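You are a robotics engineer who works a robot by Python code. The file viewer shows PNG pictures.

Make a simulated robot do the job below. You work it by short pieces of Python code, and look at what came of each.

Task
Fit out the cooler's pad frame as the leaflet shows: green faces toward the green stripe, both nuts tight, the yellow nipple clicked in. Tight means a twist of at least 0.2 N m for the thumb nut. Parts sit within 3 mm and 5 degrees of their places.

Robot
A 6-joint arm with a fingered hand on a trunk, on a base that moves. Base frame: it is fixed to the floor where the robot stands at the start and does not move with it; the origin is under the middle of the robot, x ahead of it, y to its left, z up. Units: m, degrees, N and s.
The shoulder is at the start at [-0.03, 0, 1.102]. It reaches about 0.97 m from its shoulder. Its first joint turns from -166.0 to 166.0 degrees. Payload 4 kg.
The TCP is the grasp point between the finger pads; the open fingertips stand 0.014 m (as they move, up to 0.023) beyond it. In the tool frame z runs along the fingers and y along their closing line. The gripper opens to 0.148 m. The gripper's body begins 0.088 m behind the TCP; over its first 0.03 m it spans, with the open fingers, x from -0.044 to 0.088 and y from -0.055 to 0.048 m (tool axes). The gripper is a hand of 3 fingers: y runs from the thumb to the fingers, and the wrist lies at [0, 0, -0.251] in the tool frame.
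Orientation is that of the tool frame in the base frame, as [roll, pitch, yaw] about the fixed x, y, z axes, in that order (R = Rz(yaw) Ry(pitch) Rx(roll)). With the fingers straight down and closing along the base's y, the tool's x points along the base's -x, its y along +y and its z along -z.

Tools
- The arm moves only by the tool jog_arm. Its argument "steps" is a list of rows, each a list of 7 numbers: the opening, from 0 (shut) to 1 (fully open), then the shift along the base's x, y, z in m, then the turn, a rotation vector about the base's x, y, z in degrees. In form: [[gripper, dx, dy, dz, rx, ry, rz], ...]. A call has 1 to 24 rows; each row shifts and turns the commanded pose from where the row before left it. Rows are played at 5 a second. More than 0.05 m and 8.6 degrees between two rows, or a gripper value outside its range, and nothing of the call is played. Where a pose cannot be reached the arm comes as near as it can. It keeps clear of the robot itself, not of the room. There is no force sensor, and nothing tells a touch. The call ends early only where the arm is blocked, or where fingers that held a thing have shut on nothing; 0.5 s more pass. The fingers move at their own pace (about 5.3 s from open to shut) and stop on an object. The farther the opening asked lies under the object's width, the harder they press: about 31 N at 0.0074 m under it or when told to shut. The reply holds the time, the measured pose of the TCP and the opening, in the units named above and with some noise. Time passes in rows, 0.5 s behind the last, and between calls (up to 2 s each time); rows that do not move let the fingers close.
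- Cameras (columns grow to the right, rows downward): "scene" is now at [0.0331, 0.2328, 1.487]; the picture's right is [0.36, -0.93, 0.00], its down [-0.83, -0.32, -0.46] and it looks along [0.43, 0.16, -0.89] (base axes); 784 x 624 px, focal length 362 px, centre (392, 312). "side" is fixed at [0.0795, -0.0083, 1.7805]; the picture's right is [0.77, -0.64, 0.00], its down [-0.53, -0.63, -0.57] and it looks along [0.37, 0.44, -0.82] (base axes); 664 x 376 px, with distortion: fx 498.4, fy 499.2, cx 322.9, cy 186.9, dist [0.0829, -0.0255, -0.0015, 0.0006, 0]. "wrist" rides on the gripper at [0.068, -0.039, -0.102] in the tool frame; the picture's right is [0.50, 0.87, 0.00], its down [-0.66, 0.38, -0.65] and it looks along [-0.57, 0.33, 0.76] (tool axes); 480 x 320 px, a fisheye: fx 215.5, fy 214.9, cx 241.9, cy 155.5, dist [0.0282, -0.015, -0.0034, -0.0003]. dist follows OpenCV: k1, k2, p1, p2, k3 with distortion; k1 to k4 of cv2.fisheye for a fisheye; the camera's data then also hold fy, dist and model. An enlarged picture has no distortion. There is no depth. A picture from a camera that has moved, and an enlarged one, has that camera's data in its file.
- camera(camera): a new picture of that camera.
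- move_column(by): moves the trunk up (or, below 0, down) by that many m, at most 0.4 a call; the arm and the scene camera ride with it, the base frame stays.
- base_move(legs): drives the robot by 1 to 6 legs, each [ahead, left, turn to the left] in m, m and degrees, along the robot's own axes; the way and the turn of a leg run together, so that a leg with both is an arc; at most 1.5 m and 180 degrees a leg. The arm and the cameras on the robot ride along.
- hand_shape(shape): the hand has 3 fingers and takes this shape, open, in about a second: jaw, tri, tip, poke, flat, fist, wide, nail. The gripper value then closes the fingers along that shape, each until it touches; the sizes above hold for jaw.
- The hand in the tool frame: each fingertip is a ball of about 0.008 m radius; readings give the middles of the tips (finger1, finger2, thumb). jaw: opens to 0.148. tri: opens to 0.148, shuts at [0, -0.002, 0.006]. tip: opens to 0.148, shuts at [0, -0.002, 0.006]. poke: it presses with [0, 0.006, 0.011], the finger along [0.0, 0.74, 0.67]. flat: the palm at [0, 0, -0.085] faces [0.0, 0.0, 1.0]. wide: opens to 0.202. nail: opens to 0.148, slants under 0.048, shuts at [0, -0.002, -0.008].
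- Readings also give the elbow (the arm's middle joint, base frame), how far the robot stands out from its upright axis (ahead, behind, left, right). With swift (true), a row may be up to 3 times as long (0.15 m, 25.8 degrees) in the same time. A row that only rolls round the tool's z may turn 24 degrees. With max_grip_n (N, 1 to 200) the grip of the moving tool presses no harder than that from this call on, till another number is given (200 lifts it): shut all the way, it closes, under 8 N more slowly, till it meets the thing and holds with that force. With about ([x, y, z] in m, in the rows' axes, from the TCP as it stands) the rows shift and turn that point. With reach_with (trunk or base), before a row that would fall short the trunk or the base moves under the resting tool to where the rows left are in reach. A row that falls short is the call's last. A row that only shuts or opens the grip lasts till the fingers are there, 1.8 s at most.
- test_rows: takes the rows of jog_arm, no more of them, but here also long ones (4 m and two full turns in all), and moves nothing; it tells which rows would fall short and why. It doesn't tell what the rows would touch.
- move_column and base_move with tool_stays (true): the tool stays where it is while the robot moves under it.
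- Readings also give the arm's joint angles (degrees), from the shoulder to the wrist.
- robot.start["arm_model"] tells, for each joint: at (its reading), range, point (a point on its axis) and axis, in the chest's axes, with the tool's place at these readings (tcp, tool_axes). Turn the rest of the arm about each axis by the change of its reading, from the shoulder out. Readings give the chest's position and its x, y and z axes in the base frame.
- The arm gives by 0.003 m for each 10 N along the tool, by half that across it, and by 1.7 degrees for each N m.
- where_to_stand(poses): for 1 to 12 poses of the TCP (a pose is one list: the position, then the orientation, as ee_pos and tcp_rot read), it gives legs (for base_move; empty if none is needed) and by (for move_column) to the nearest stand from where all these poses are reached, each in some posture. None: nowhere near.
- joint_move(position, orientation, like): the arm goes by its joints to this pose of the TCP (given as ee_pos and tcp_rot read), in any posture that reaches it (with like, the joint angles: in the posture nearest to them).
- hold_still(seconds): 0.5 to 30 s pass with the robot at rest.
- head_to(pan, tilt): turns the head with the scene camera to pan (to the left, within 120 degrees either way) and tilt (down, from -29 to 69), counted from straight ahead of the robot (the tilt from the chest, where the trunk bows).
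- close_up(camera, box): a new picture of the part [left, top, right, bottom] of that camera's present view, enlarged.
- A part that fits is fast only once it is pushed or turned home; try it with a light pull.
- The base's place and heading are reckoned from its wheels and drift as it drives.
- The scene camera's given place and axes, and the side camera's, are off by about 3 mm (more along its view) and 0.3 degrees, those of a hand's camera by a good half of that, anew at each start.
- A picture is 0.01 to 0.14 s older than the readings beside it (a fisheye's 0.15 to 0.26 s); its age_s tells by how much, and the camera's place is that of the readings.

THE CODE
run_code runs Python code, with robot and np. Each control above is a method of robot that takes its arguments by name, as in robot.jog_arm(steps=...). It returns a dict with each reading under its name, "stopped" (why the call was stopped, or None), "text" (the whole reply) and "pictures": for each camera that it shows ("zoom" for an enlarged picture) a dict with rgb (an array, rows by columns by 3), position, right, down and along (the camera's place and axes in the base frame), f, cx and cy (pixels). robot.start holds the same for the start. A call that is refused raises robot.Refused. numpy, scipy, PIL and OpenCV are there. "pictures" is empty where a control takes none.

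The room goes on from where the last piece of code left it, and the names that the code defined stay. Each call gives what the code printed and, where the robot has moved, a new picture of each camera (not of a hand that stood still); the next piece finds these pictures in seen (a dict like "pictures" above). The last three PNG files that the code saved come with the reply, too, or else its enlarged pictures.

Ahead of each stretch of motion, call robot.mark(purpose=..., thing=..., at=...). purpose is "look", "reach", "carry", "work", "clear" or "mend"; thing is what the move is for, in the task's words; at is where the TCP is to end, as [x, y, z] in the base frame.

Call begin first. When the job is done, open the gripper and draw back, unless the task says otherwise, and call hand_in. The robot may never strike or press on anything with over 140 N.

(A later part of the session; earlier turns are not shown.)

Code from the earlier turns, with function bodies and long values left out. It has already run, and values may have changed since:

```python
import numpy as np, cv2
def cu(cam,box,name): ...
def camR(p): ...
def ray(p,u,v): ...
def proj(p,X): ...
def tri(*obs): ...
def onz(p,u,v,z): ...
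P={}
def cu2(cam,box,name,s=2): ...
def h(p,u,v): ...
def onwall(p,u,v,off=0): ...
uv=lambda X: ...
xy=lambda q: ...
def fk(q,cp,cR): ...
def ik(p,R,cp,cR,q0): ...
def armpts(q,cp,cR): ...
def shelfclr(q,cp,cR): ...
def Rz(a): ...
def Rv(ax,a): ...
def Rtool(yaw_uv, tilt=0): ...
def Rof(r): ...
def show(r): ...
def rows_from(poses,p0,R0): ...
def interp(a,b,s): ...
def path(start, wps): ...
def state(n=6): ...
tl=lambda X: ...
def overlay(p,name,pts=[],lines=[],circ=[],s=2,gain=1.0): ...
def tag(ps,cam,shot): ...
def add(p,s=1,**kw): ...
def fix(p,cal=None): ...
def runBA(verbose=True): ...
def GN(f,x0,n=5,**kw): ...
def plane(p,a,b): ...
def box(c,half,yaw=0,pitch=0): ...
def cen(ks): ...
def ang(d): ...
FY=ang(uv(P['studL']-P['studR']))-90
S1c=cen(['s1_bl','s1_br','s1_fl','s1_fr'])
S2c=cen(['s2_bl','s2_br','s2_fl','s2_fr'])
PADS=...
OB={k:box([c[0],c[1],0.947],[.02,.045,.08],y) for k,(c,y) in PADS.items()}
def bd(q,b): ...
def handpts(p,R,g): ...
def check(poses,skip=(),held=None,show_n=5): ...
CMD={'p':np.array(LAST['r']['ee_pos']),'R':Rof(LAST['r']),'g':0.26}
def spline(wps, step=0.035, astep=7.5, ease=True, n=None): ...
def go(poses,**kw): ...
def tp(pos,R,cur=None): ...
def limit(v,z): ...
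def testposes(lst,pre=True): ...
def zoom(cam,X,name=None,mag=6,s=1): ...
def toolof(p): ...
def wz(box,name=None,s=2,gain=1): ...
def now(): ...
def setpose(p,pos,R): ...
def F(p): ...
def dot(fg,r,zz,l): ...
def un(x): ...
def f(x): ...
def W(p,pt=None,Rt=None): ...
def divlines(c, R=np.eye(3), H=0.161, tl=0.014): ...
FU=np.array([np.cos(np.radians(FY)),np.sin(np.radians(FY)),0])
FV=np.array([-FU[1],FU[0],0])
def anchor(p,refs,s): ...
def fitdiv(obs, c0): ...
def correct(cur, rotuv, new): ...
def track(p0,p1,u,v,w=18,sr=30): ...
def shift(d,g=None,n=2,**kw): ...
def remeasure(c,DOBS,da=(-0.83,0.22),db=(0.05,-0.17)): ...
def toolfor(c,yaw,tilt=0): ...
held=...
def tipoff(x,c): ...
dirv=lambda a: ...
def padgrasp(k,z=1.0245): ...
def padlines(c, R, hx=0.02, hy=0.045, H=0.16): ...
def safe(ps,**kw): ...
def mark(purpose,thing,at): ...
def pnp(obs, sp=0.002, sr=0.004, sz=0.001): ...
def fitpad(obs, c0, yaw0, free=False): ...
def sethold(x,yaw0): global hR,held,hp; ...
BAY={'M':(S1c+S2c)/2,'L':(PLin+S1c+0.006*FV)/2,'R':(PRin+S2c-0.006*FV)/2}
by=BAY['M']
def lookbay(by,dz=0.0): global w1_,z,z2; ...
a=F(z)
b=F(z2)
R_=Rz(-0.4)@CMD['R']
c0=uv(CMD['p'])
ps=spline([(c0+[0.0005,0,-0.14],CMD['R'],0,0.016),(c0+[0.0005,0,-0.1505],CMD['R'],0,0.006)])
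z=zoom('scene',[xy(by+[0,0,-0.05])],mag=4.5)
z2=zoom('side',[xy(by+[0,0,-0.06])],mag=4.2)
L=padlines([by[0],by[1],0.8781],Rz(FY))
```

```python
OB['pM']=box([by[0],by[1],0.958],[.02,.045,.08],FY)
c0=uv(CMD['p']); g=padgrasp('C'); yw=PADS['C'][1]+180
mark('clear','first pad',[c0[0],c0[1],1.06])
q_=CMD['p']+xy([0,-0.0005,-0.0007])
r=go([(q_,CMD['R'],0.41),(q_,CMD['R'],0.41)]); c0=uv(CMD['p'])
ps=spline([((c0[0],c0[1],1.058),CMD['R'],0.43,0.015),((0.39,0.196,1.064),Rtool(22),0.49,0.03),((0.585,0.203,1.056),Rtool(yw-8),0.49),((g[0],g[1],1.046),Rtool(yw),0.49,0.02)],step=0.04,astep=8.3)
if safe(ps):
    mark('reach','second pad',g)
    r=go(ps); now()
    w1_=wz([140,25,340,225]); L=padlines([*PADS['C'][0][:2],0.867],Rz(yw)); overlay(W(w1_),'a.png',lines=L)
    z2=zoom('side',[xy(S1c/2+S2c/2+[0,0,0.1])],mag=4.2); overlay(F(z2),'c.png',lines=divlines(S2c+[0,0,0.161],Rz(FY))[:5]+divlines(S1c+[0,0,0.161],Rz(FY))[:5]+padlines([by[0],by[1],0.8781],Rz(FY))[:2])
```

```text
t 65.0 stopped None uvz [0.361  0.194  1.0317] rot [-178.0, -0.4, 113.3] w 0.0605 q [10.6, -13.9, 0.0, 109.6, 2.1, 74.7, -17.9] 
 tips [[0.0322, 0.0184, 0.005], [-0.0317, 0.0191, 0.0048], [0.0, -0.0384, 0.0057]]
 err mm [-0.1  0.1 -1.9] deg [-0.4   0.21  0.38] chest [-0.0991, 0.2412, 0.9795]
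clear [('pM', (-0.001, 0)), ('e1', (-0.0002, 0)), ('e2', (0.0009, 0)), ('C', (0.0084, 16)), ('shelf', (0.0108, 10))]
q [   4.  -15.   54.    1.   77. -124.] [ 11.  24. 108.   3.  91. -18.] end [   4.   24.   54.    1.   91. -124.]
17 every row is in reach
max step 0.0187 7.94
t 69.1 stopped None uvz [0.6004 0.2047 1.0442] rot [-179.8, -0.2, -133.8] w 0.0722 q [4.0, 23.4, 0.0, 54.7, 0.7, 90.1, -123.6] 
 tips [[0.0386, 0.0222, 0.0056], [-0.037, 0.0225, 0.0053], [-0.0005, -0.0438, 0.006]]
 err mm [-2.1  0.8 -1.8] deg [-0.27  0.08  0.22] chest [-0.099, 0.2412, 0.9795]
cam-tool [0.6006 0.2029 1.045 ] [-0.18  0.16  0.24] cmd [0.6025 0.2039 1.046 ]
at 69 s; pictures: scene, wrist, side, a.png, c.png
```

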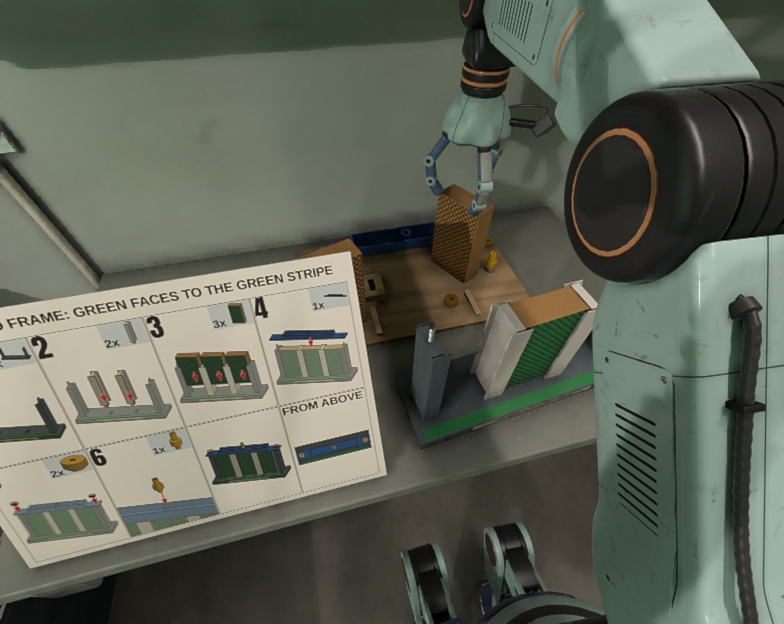

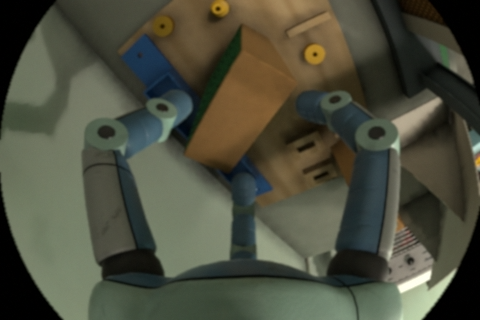

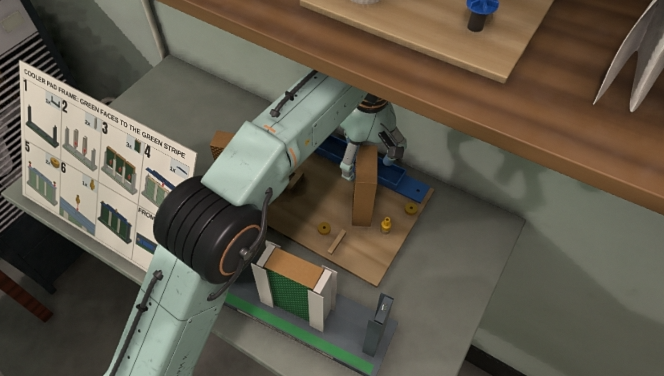

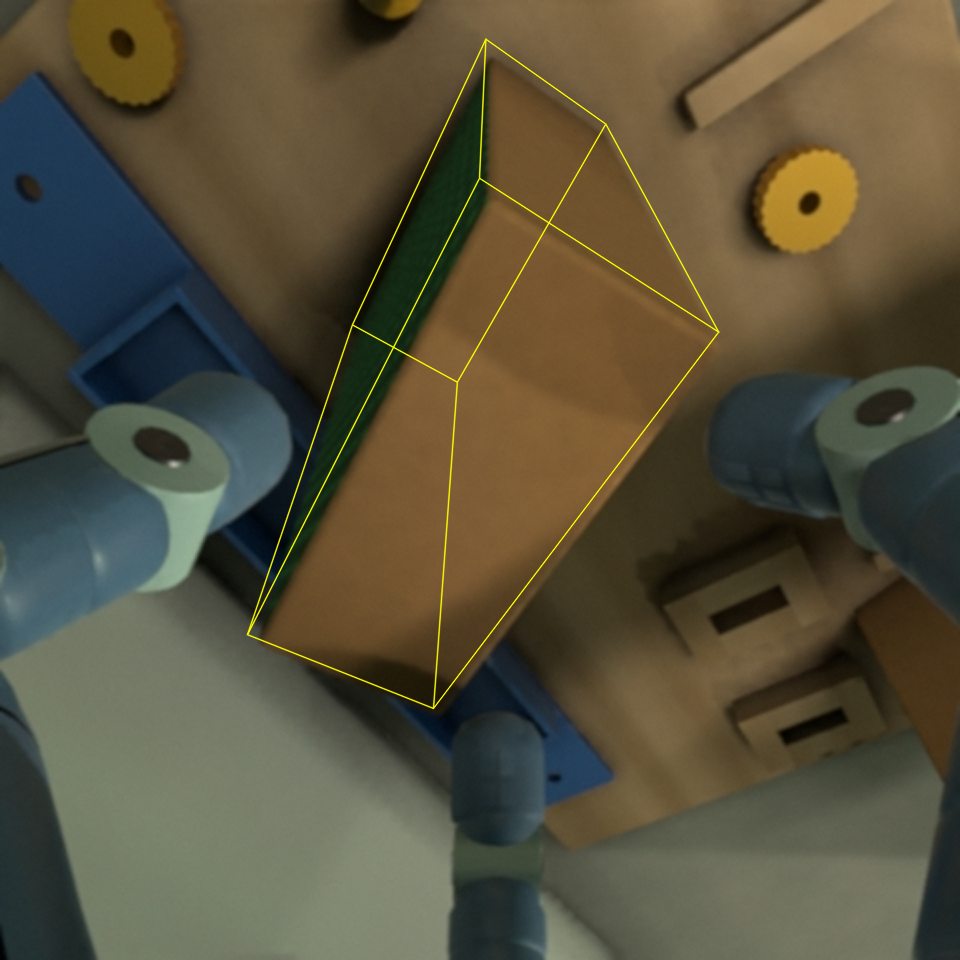

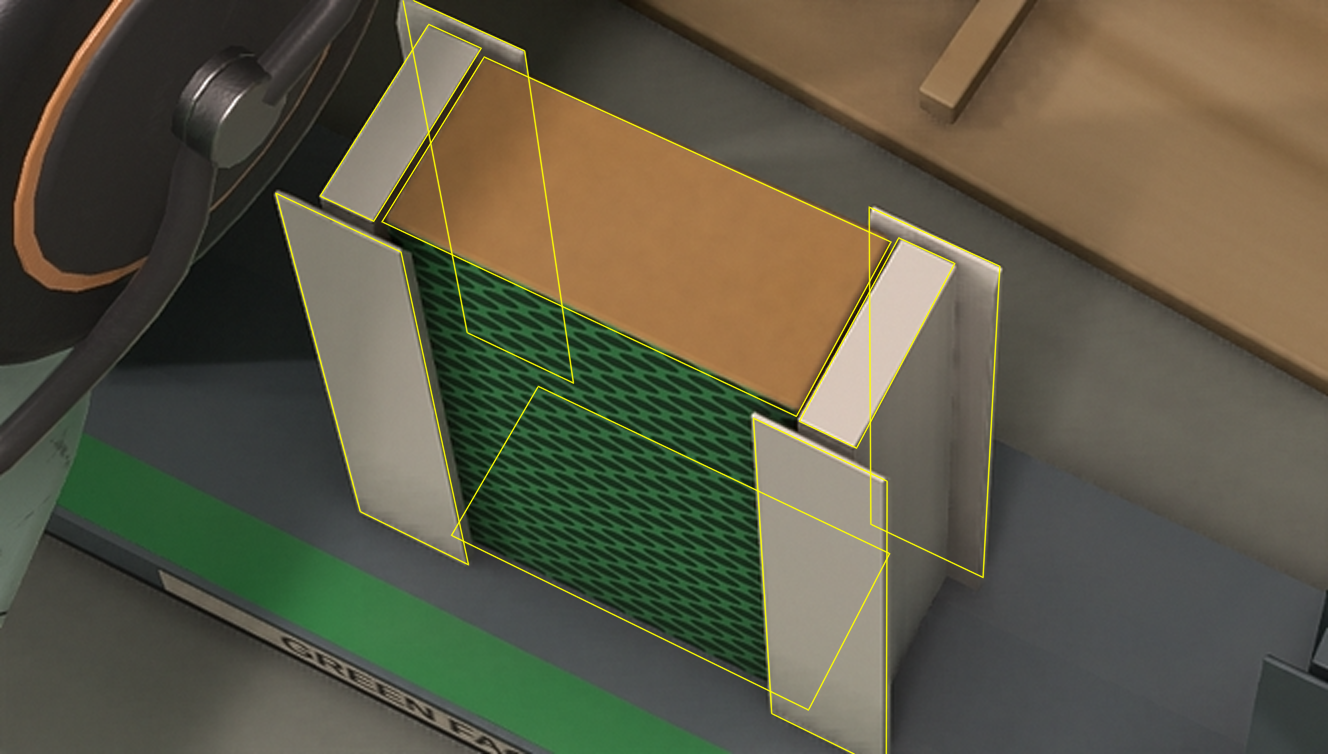

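```python
e=pnp([(w1_,2,P['C_fr'],489,192),(w1_,2,P['C_fl'],721,339),(w1_,2,P['C_br'],262,640),(w1_,2,P['C_bl'],443,713),(w1_,2,P['nut2'],123,43),(w1_,2,P['nut1'],809,203),(w1_,2,P['t_holeR'],29,187),(w1_,2,xy([0.7099,0.4255,0.8731]),555,778)])
g=padgrasp('C',1.0235)-e[:3]*0.8-0.0015*dirv(PADS['C'][1]); R_=Rz(-np.degrees(e[5]))@Rtool(yw)
ps=spline([(g+[0,0,0.012],R_,0.49),(g,R_,0.47)],step=0.009)+[(xy(g),R_,0.0)]*2
r=go(ps,max_grip_n=14)
if r['grip_width']>0.035 and not r['stopped']:
    mark('carry','second pad',(0.369,0.088,1.034))
    r=go(spline([(g+[0,0,0.026],R_,0)],step=0.009))
w1_=wz([140,25,340,225]); L=padlines([*PADS['C'][0][:2],0.867+0.027],Rz(yw)); overlay(w1_,'a.png',s=1.5,gain=1.3)
z2=zoom('side',[P['C_fr']-[0,0,0.01]],mag=3.5); overlay(F(z2),'c.png',gain=1.3)
z=zoom('scene',[P['C_fl']-[0,0,0.02]],mag=4.5); overlay(F(z),'b.png',s=1.5,gain=1.3)
```

```text
pnp rms 0.84 off mm [ 0.69 -1.74  0.27] deg [-0.48  0.21 -0.25]
t 72.2 stopped None uvz [0.5998 0.2063 1.0219] rot [-179.8, -0.2, -133.8] w 0.0495 q [3.7, 22.7, 0.0, 59.7, 0.6, 85.8, -123.4] 
 tips [[0.0188, 0.0152, 0.0027], [-0.0187, 0.0152, 0.0035], [-0.0002, -0.0352, 0.0058]]
 err mm [-1.4 -0.4 -1.4] deg [-0.27  0.08 -0.03] chest [-0.099, 0.2412, 0.9795]
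t 73.4 stopped None uvz [0.6007 0.2051 1.0489] rot [-179.8, -0.2, -133.8] w 0.0479 q [3.9, 23.3, 0.0, 54.2, 0.6, 90.6, -123.5] 
 tips [[0.0167, 0.0144, 0.0033], [-0.0173, 0.015, 0.0037], [-0.0002, -0.0352, 0.0058]]
 err mm [-0.6 -1.5 -0.4] deg [-0.27  0.08 -0.03] chest [-0.099, 0.2413, 0.9795]
at 73 s; pictures: scene, wrist, side, a.png, c.png, b.png
```

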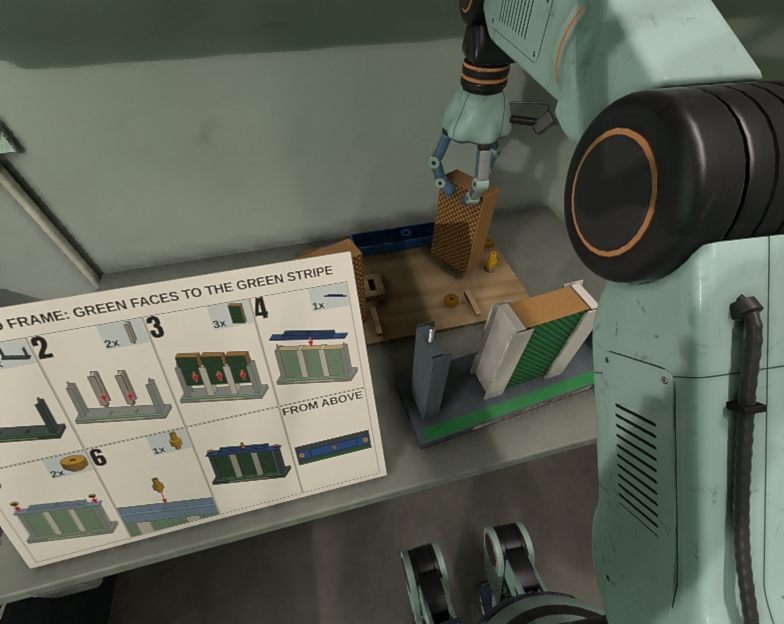

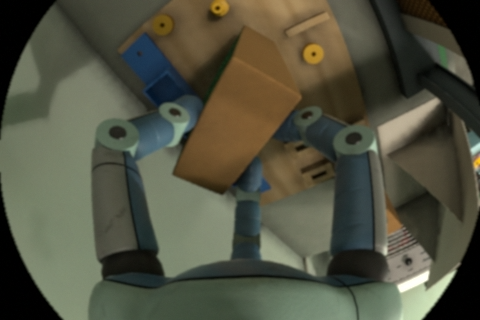

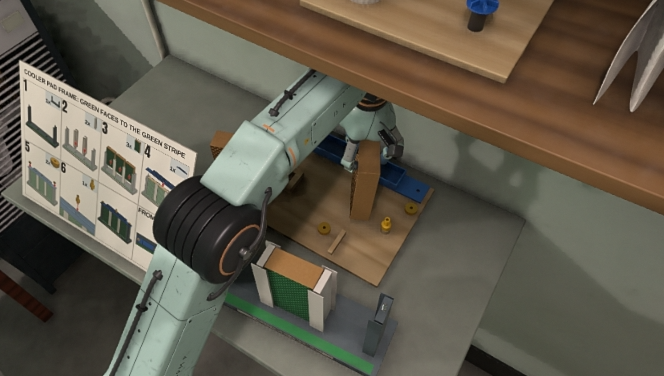

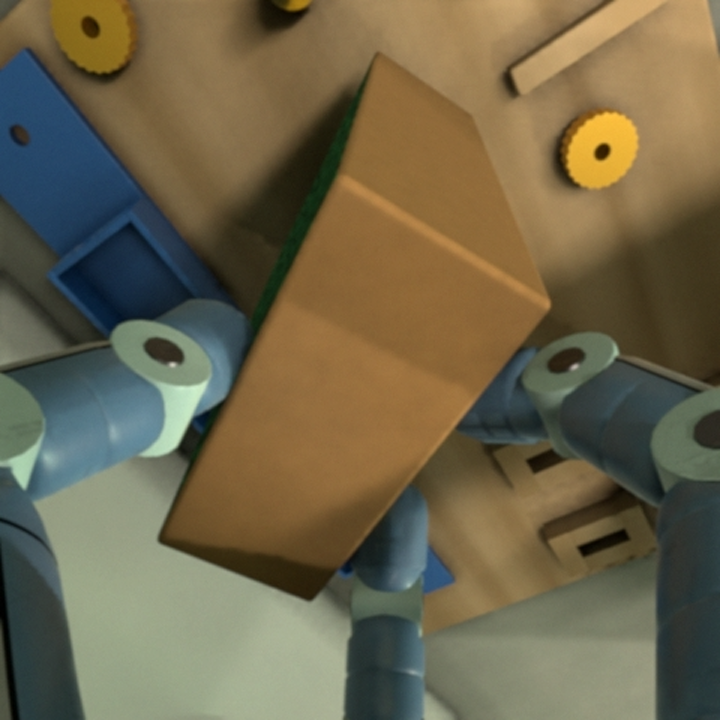

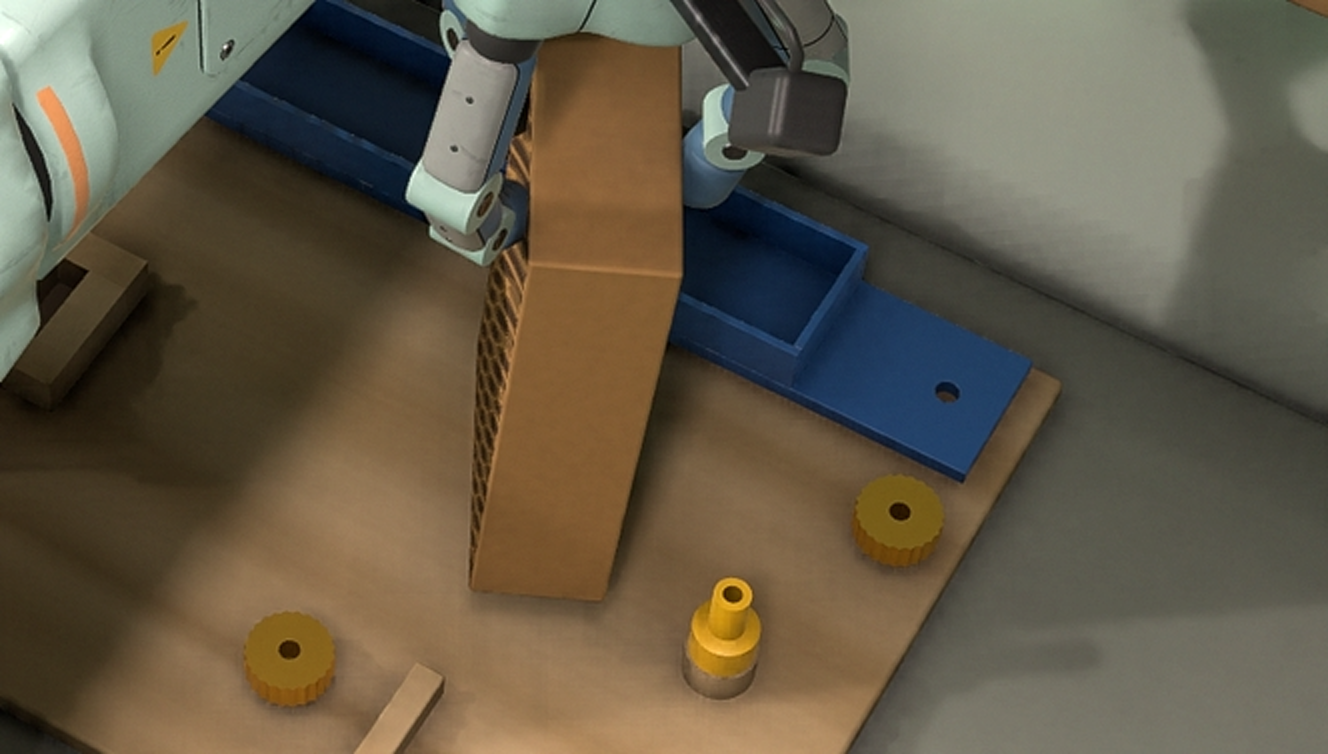

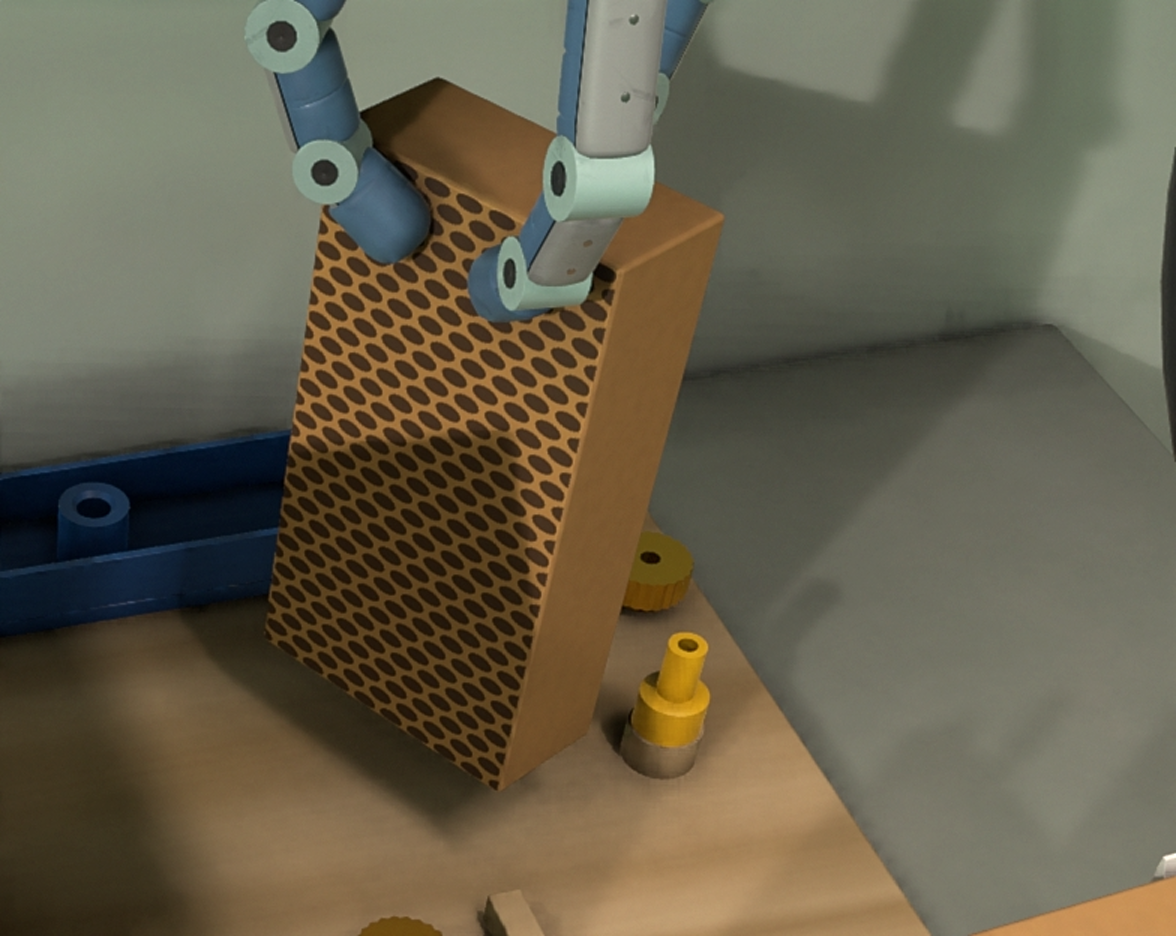

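```python
PD=[0.0196,0.0448,0.1594]
a=F(z); b=F(z2)
x=fitpad([(a,1.5,(1,1,1),618,268),(a,1.5,(-1,1,1),726,214),(a,1.5,(-1,-1,1),438,77),(a,1.5,(1,1,0),499,792),(a,1.5,(-1,1,0),587,735),(a,1.5,(1,-1,0),263,637),(b,2,(-1,1,1),684,276),(b,2,(1,1,1),529,264),(b,2,(-1,1,0),604,602),(b,2,(1,1,0),470,591)],np.r_[PADS['C'][0][:2],0.867],yw)
sethold(x,yw); by=BAY['R']
ps=spline([(*toolfor((0.57,0.196,0.9),104),0,0.025),(*toolfor((0.515,0.175,0.90),62,4),0),(*toolfor((0.472,0.115,0.907),12,14),0),(*toolfor((0.452,0.098,0.97),FY,14),0),(*toolfor((0.428,0.092,1.05),FY,12),0),(*toolfor((0.396,0.090,1.062),FY,7),0,0.025),(*toolfor(by+[0.002,0.002,0.014],FY,1),0,0.025),(*toolfor(by+[0,0.0015,0.007],FY,0.6),0,0.007)],astep=8.3)
ok=safe(ps,skip=['C'],held=held,show_n=9)
```

```text
rms 0.79 off mm [-3.42  3.74 28.75] rot [2.13 2.2  0.01] [0.0196 0.0448 0.1594]
clear [('studR*', (0.0059, 19)), ('e2*', (0.0065, 21)), ('postR*', (0.0066, 21)), ('shelf', (0.0138, 17)), ('nip*', (0.0147, 5)), ('pM*', (0.0152, 21)), ('nut1*', (0.018, 4)), ('tray*', (0.0283, 8)), ('e2', (0.0364, 13))]
q [   3.   -9.   59.   -2.   66. -119.] [ 30.  21.  98.   9. 104. -34.] end [ 29.  -5.  73.   4. 103. -35.]
22 every row is in reach
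max step 0.0404 7.92
at 73 s; pictures: scene, wrist, side
```

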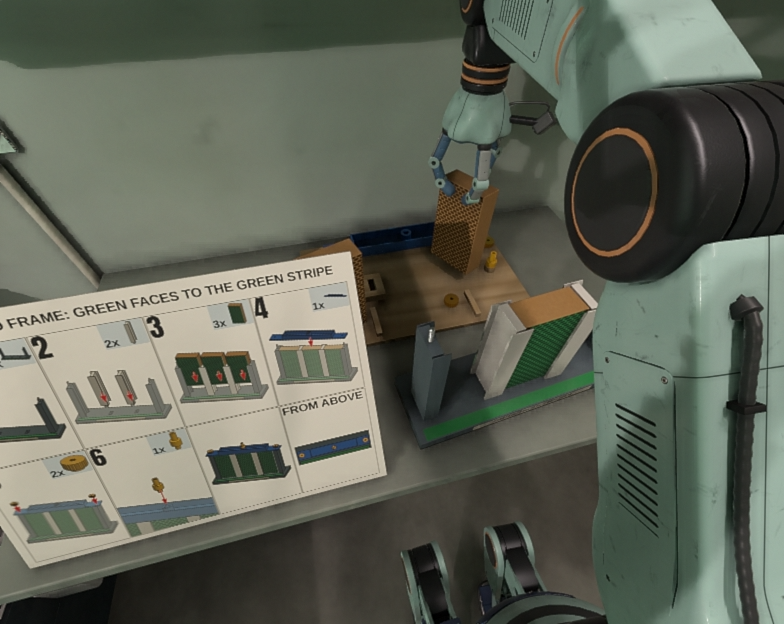

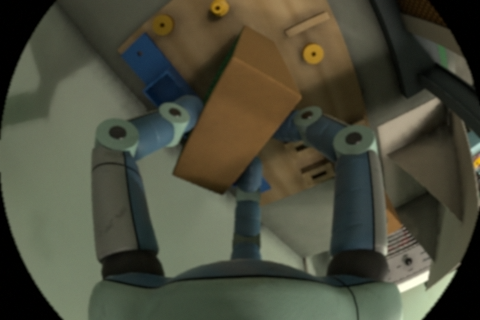

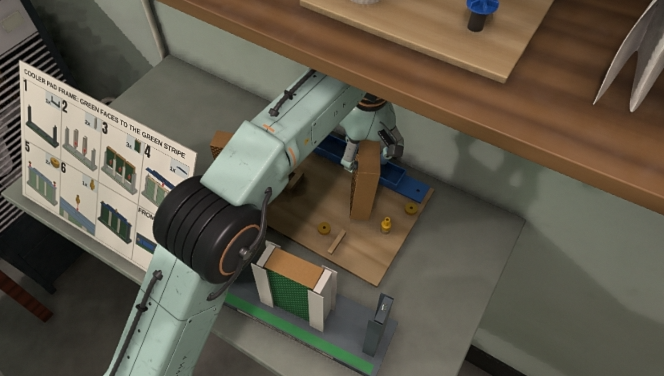

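```python
ps=spline([(*toolfor((0.57,0.198,0.9),104),0,0.025),(*toolfor((0.515,0.18,0.90),62,4),0),(*toolfor((0.472,0.118,0.907),12,14),0),(*toolfor((0.452,0.10,0.97),FY,14),0),(*toolfor((0.426,0.097,1.05),FY,12.5),0),(*toolfor((0.394,0.094,1.062),FY,7.5),0,0.025),(*toolfor(by+[0.002,0.003,0.014],FY,1),0,0.025),(*toolfor(by+[0,0.0015,0.007],FY,0.3),0,0.007)],astep=8.3)
if safe(ps,skip=['C'],held=held,show_n=7):
    r=go(ps); del OB['C']; lookbay(by)
```

```text
clear [('postR*', (0.0067, 21)), ('e2*', (0.0067, 21)), ('studR*', (0.0083, 19)), ('pM*', (0.0152, 21)), ('shelf', (0.0172, 3)), ('nut1*', (0.0172, 4)), ('nip*', (0.0183, 5))]
q [   2.   -9.   59.   -2.   66. -119.] [ 30.  20.  99.  10. 104. -34.] end [ 29.  -5.  72.   4. 104. -35.]
22 every row is in reach
max step 0.0404 7.91
t 78.2 stopped None uvz [0.3729 0.0902 1.2001] rot [-177.2, 1.0, 113.8] w 0.0473 q [29.1, -4.9, 0.0, 72.6, 3.4, 103.5, -35.1] 
 tips [[0.0157, 0.0145, 0.0017], [-0.0173, 0.015, 0.0037], [-0.0002, -0.0352, 0.0058]]
 err mm [ 0.6 -0.6  0.7] deg [-0.05  0.18  0.17] chest [-0.0991, 0.2412, 0.9795]
at 78 s; pictures: scene, wrist, side, a.png, b.png, c.png
```

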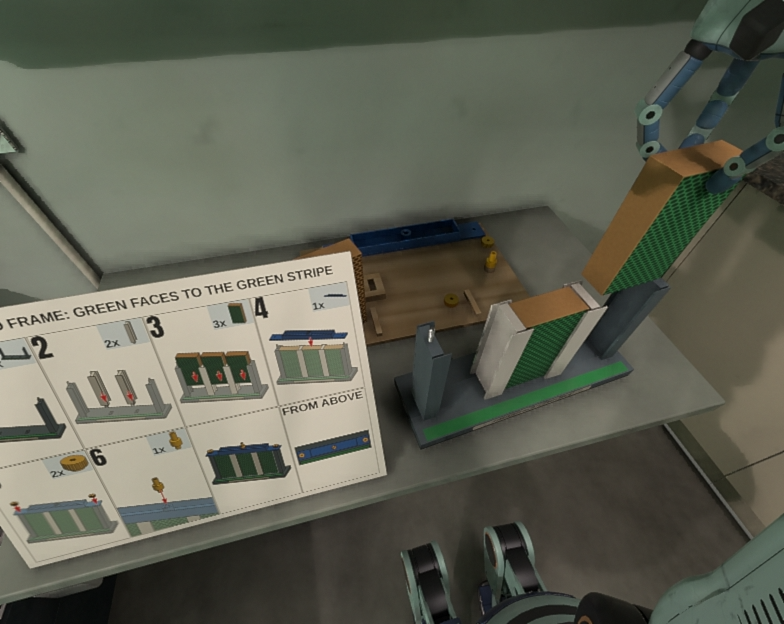

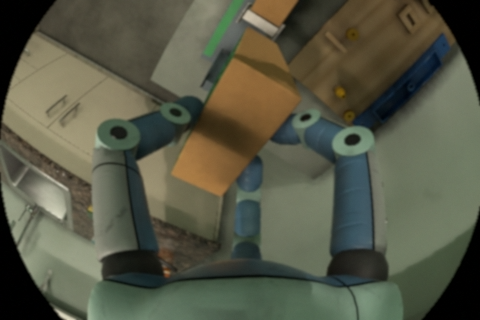

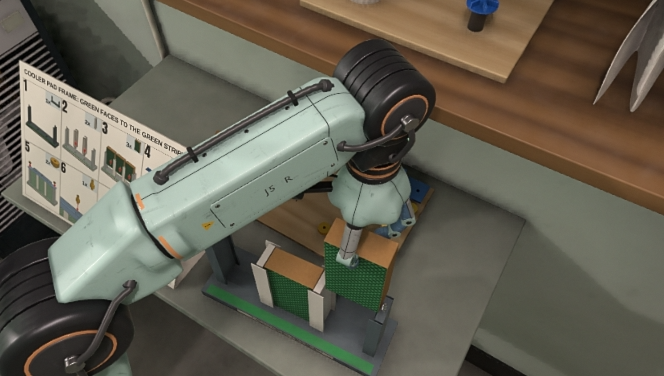

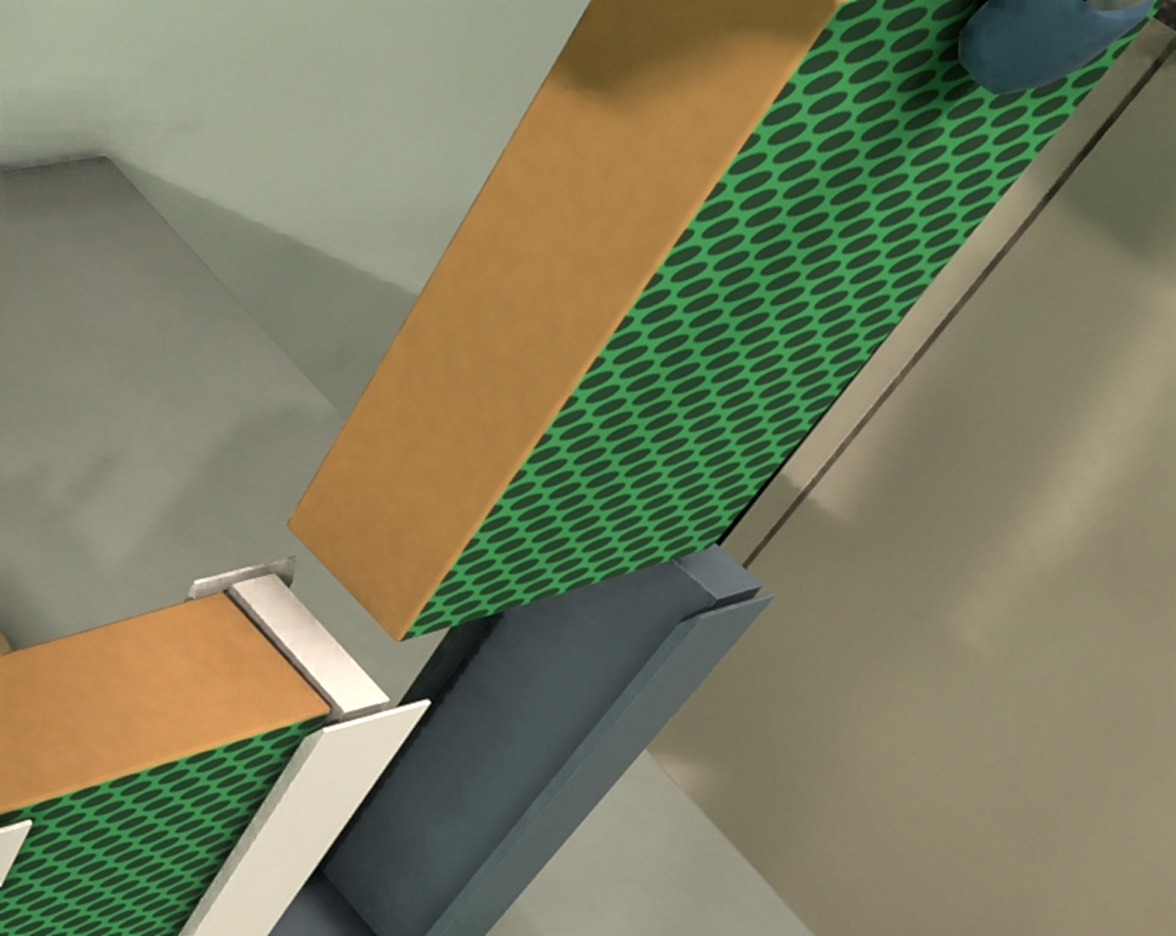

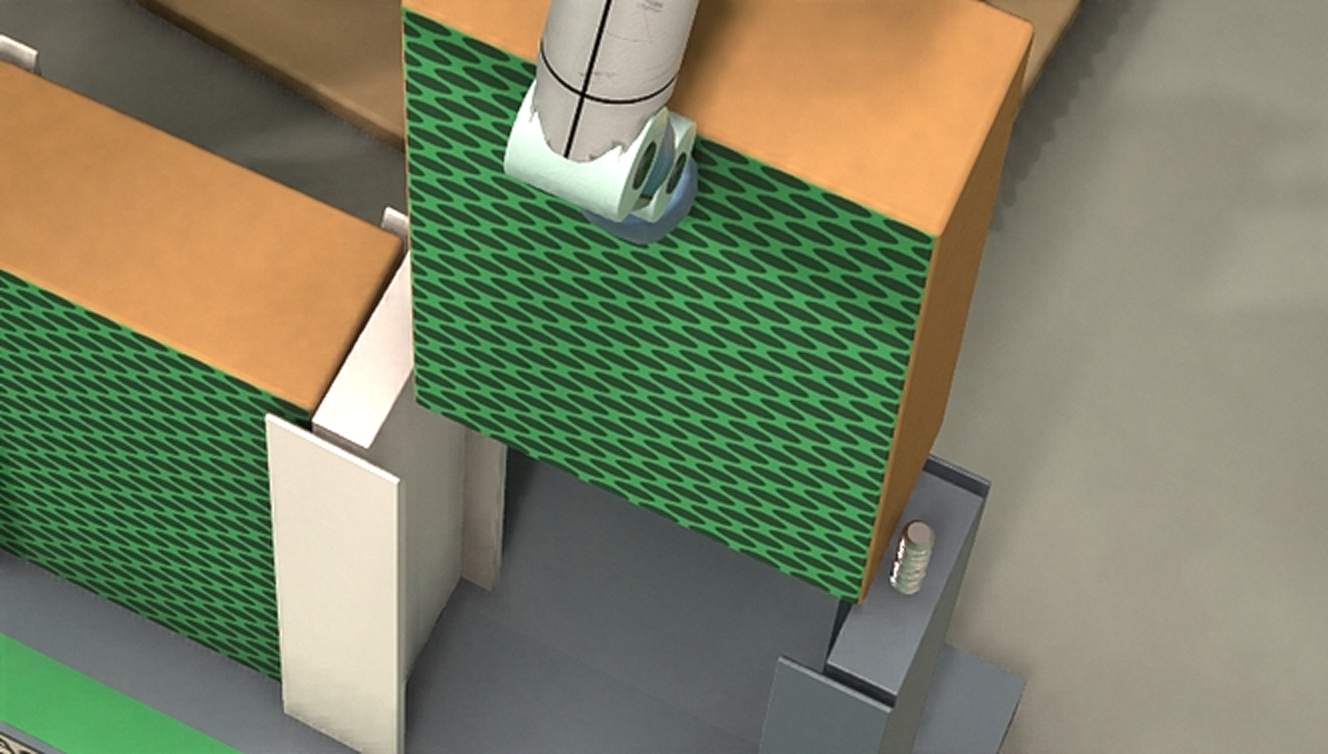

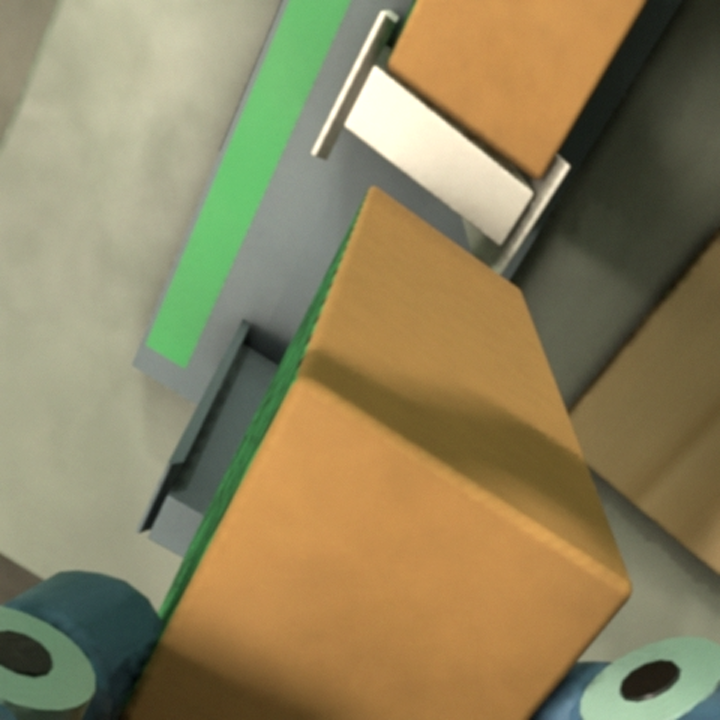

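```python
a=F(z); b=F(z2)
POBS=[(z,1.5,(-1,1,0),398,642),(z,1.5,(1,1,0),287,523),(z,1.5,(-1,-1,0),716,545),(z2,2,(-1,1,0),415,405),(z2,2,(-1,-1,0),860,606),(z2,2,(1,-1,0),939,437),(z2,2,(-1,1,1),402,5),(z2,2,(-1,-1,1),938,236),(z2,2,(1,-1,1),1034,25)]
x=fitpad([(F(p),s,m,u,v) for p,s,m,u,v in POBS],by,FY)
for o in [((389,700),(367,448)),((718,600),(828,664))]:
    X,e_=tri((a,o[0][0]/1.5,o[0][1]/1.5),(b,o[1][0]/2,o[1][1]/2)); d=uv(X)-by; print((np.array([d@FU,d@FV,d[2]])*1000).round(2),round(e_*1000,2))
tA=zoom('scene',[xy([0.71,0.26,0.88])],'a.png',mag=5); tB=zoom('side',[xy([0.69,0.12,0.88])],'b.png',s=1.5)
```

```text
rms 1.75 off mm [ 7.84 -2.54  8.2 ] rot [-0.34 -1.47  0.04] [0.0196 0.0448 0.1594]
[-20.79  47.09  -1.03] 0.05
[-20.92 -46.43  -0.39] 0.05
at 78 s; pictures: a.png, b.png
```

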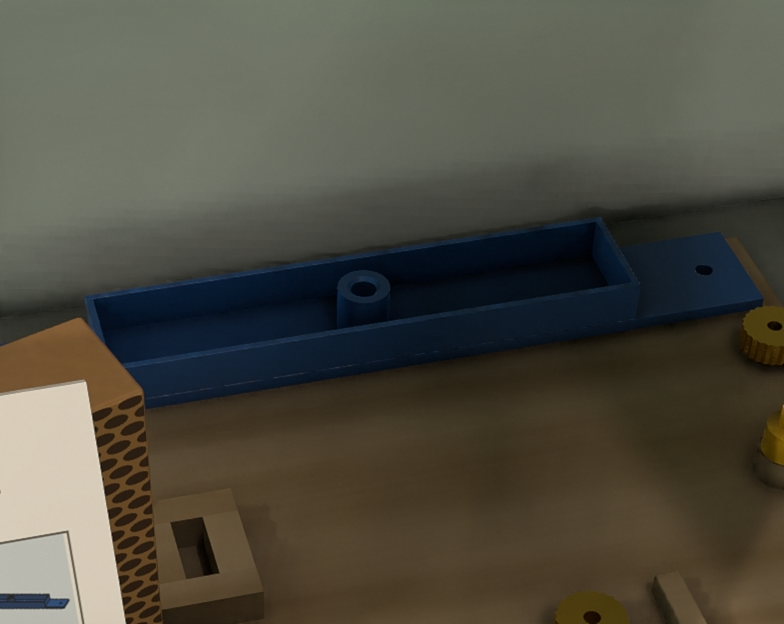

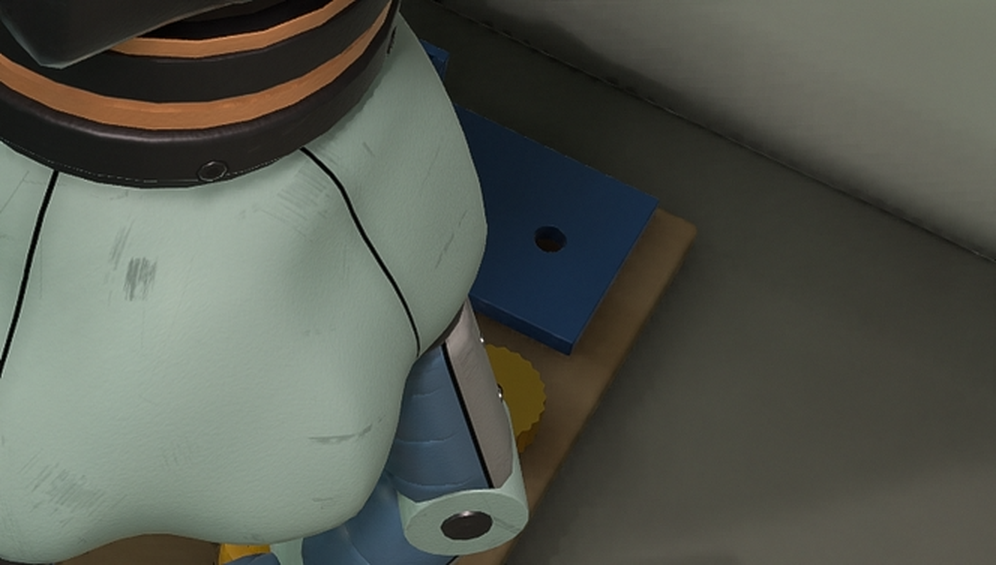

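```python
def repad(by,POBS):
    lookbay(by); o=[]
    for p,s,m,u,v in POBS:
        q_=z if p['cam']=='scene' else z2
        uu,vv,q=track(p,q_,u/s,v/s,w=12,sr=45)
        if q>0.8 and v/s>12: o.append((F(q_),1,m,uu,vv))
    print(len(o)); return fitpad(o,by,FY)
r=shift([-7.8,2.85,-3.7]); lookbay(by)
```

```text
t 78.9 stopped None uvz [0.3637 0.0931 1.1943] rot [-177.3, 1.2, 113.7] w 0.0473 q [29.2, -6.7, 0.0, 75.5, 3.4, 102.3, -35.3] 
 tips [[0.0157, 0.0145, 0.0017], [-0.0173, 0.015, 0.0037], [-0.0002, -0.0352, 0.0058]]
 err mm [-0.9 -0.5 -1.4] deg [-0.24  0.06  0.07] chest [-0.099, 0.2412, 0.9795]
at 79 s; pictures: scene, wrist, side, a.png, b.png, c.png
```

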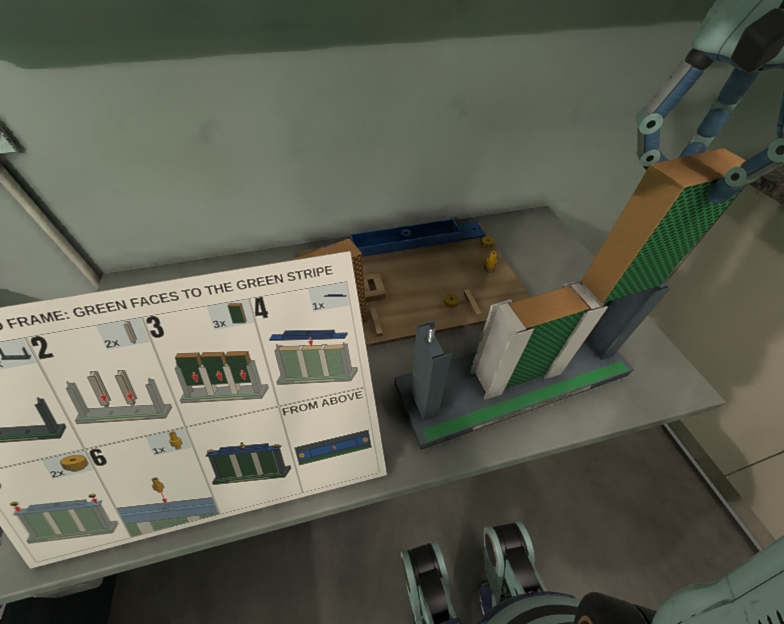

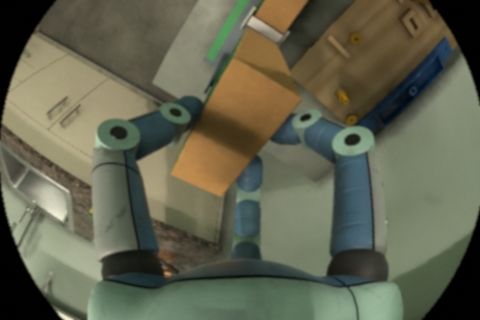

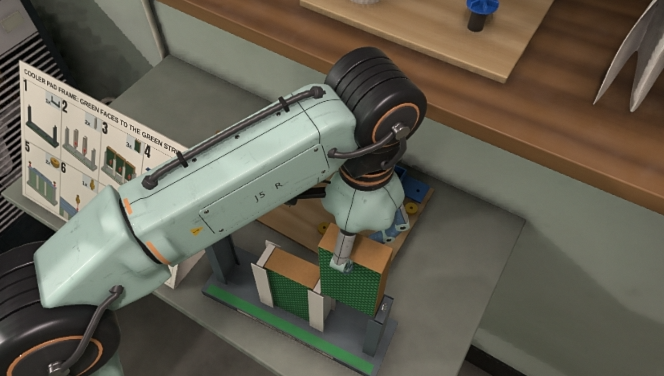

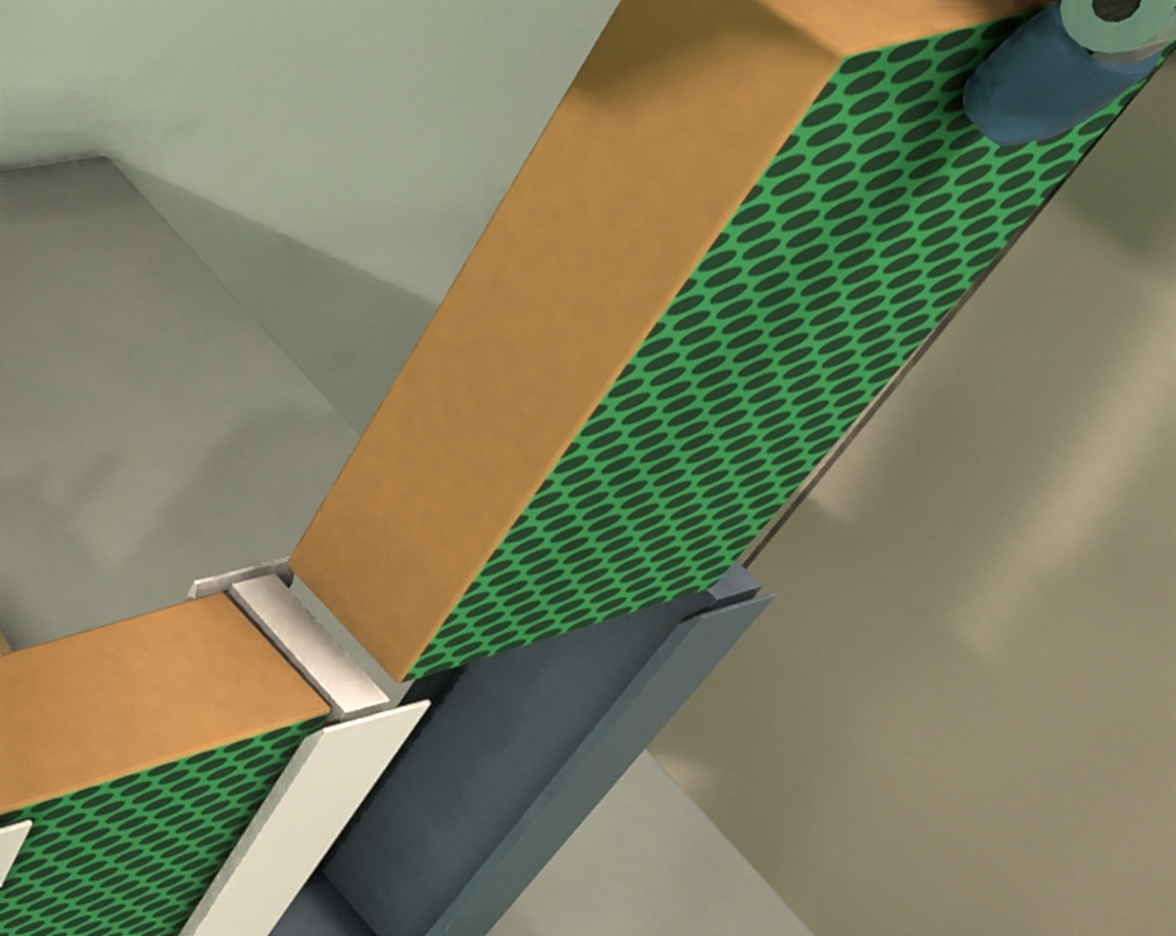

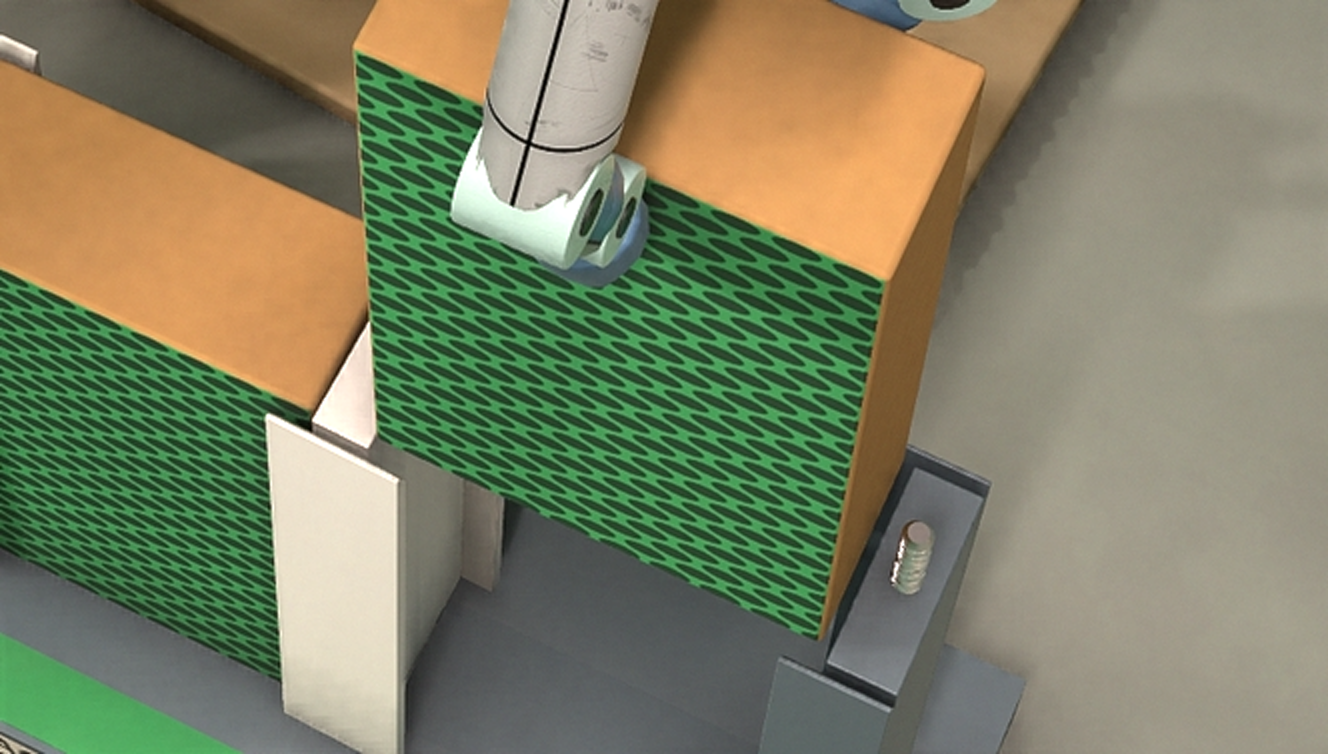

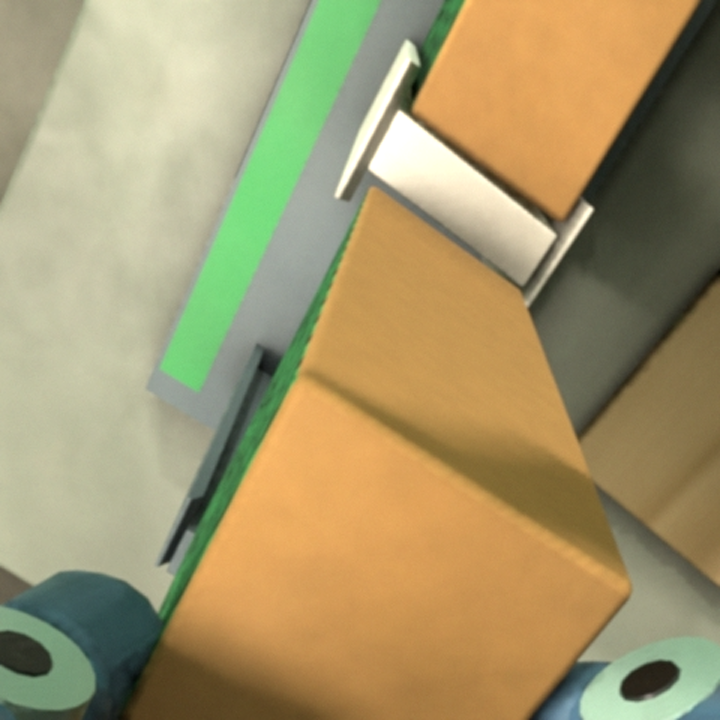

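```python
POBS=[(z,1.5,(-1,1,0),400,684),(z,1.5,(1,1,0),286,563),(z,1.5,(-1,-1,0),718,587),(z,1.5,(-1,1,1),843,54),(z2,2,(-1,1,0),376,439),(z2,2,(-1,-1,0),822,641),(z2,2,(1,-1,0),903,470),(z2,2,(-1,1,1),354,49),(z2,2,(-1,-1,1),888,280),(z2,2,(1,-1,1),986,67)]
x=fitpad([(F(p),s,m,u,v) for p,s,m,u,v in POBS],by,FY)
d=x[:3]-by-[0,0.0003,0]
if np.abs(d[:2]).max()<0.0013:
    c0=uv(CMD['p'])-[d[0],d[1],0]; zend=c0[2]-(x[2]-0.8781)
    r=go(spline([(c0+[0,0,-0.002],CMD['R'],0),(c0+[0.0005,0,-0.016],CMD['R'],0)],step=0.004)); lookbay(by)
```

```text
rms 1.41 off mm [-0.07  0.43  3.18] rot [-0.64 -1.46 -0.06] [0.0196 0.0448 0.1594]
t 80.4 stopped None uvz [0.365  0.0935 1.1789] rot [-177.3, 1.0, 113.7] w 0.0475 q [28.9, -7.3, 0.0, 78.9, 3.3, 99.5, -35.2] 
 tips [[0.0157, 0.0145, 0.0017], [-0.0167, 0.0156, 0.0019], [-0.0002, -0.0352, 0.0058]]
 err mm [-0.1  0.1 -0.8] deg [-0.04  0.08  0.07] chest [-0.0991, 0.2412, 0.9795]
at 80 s; pictures: scene, wrist, side, a.png, b.png, c.png
```

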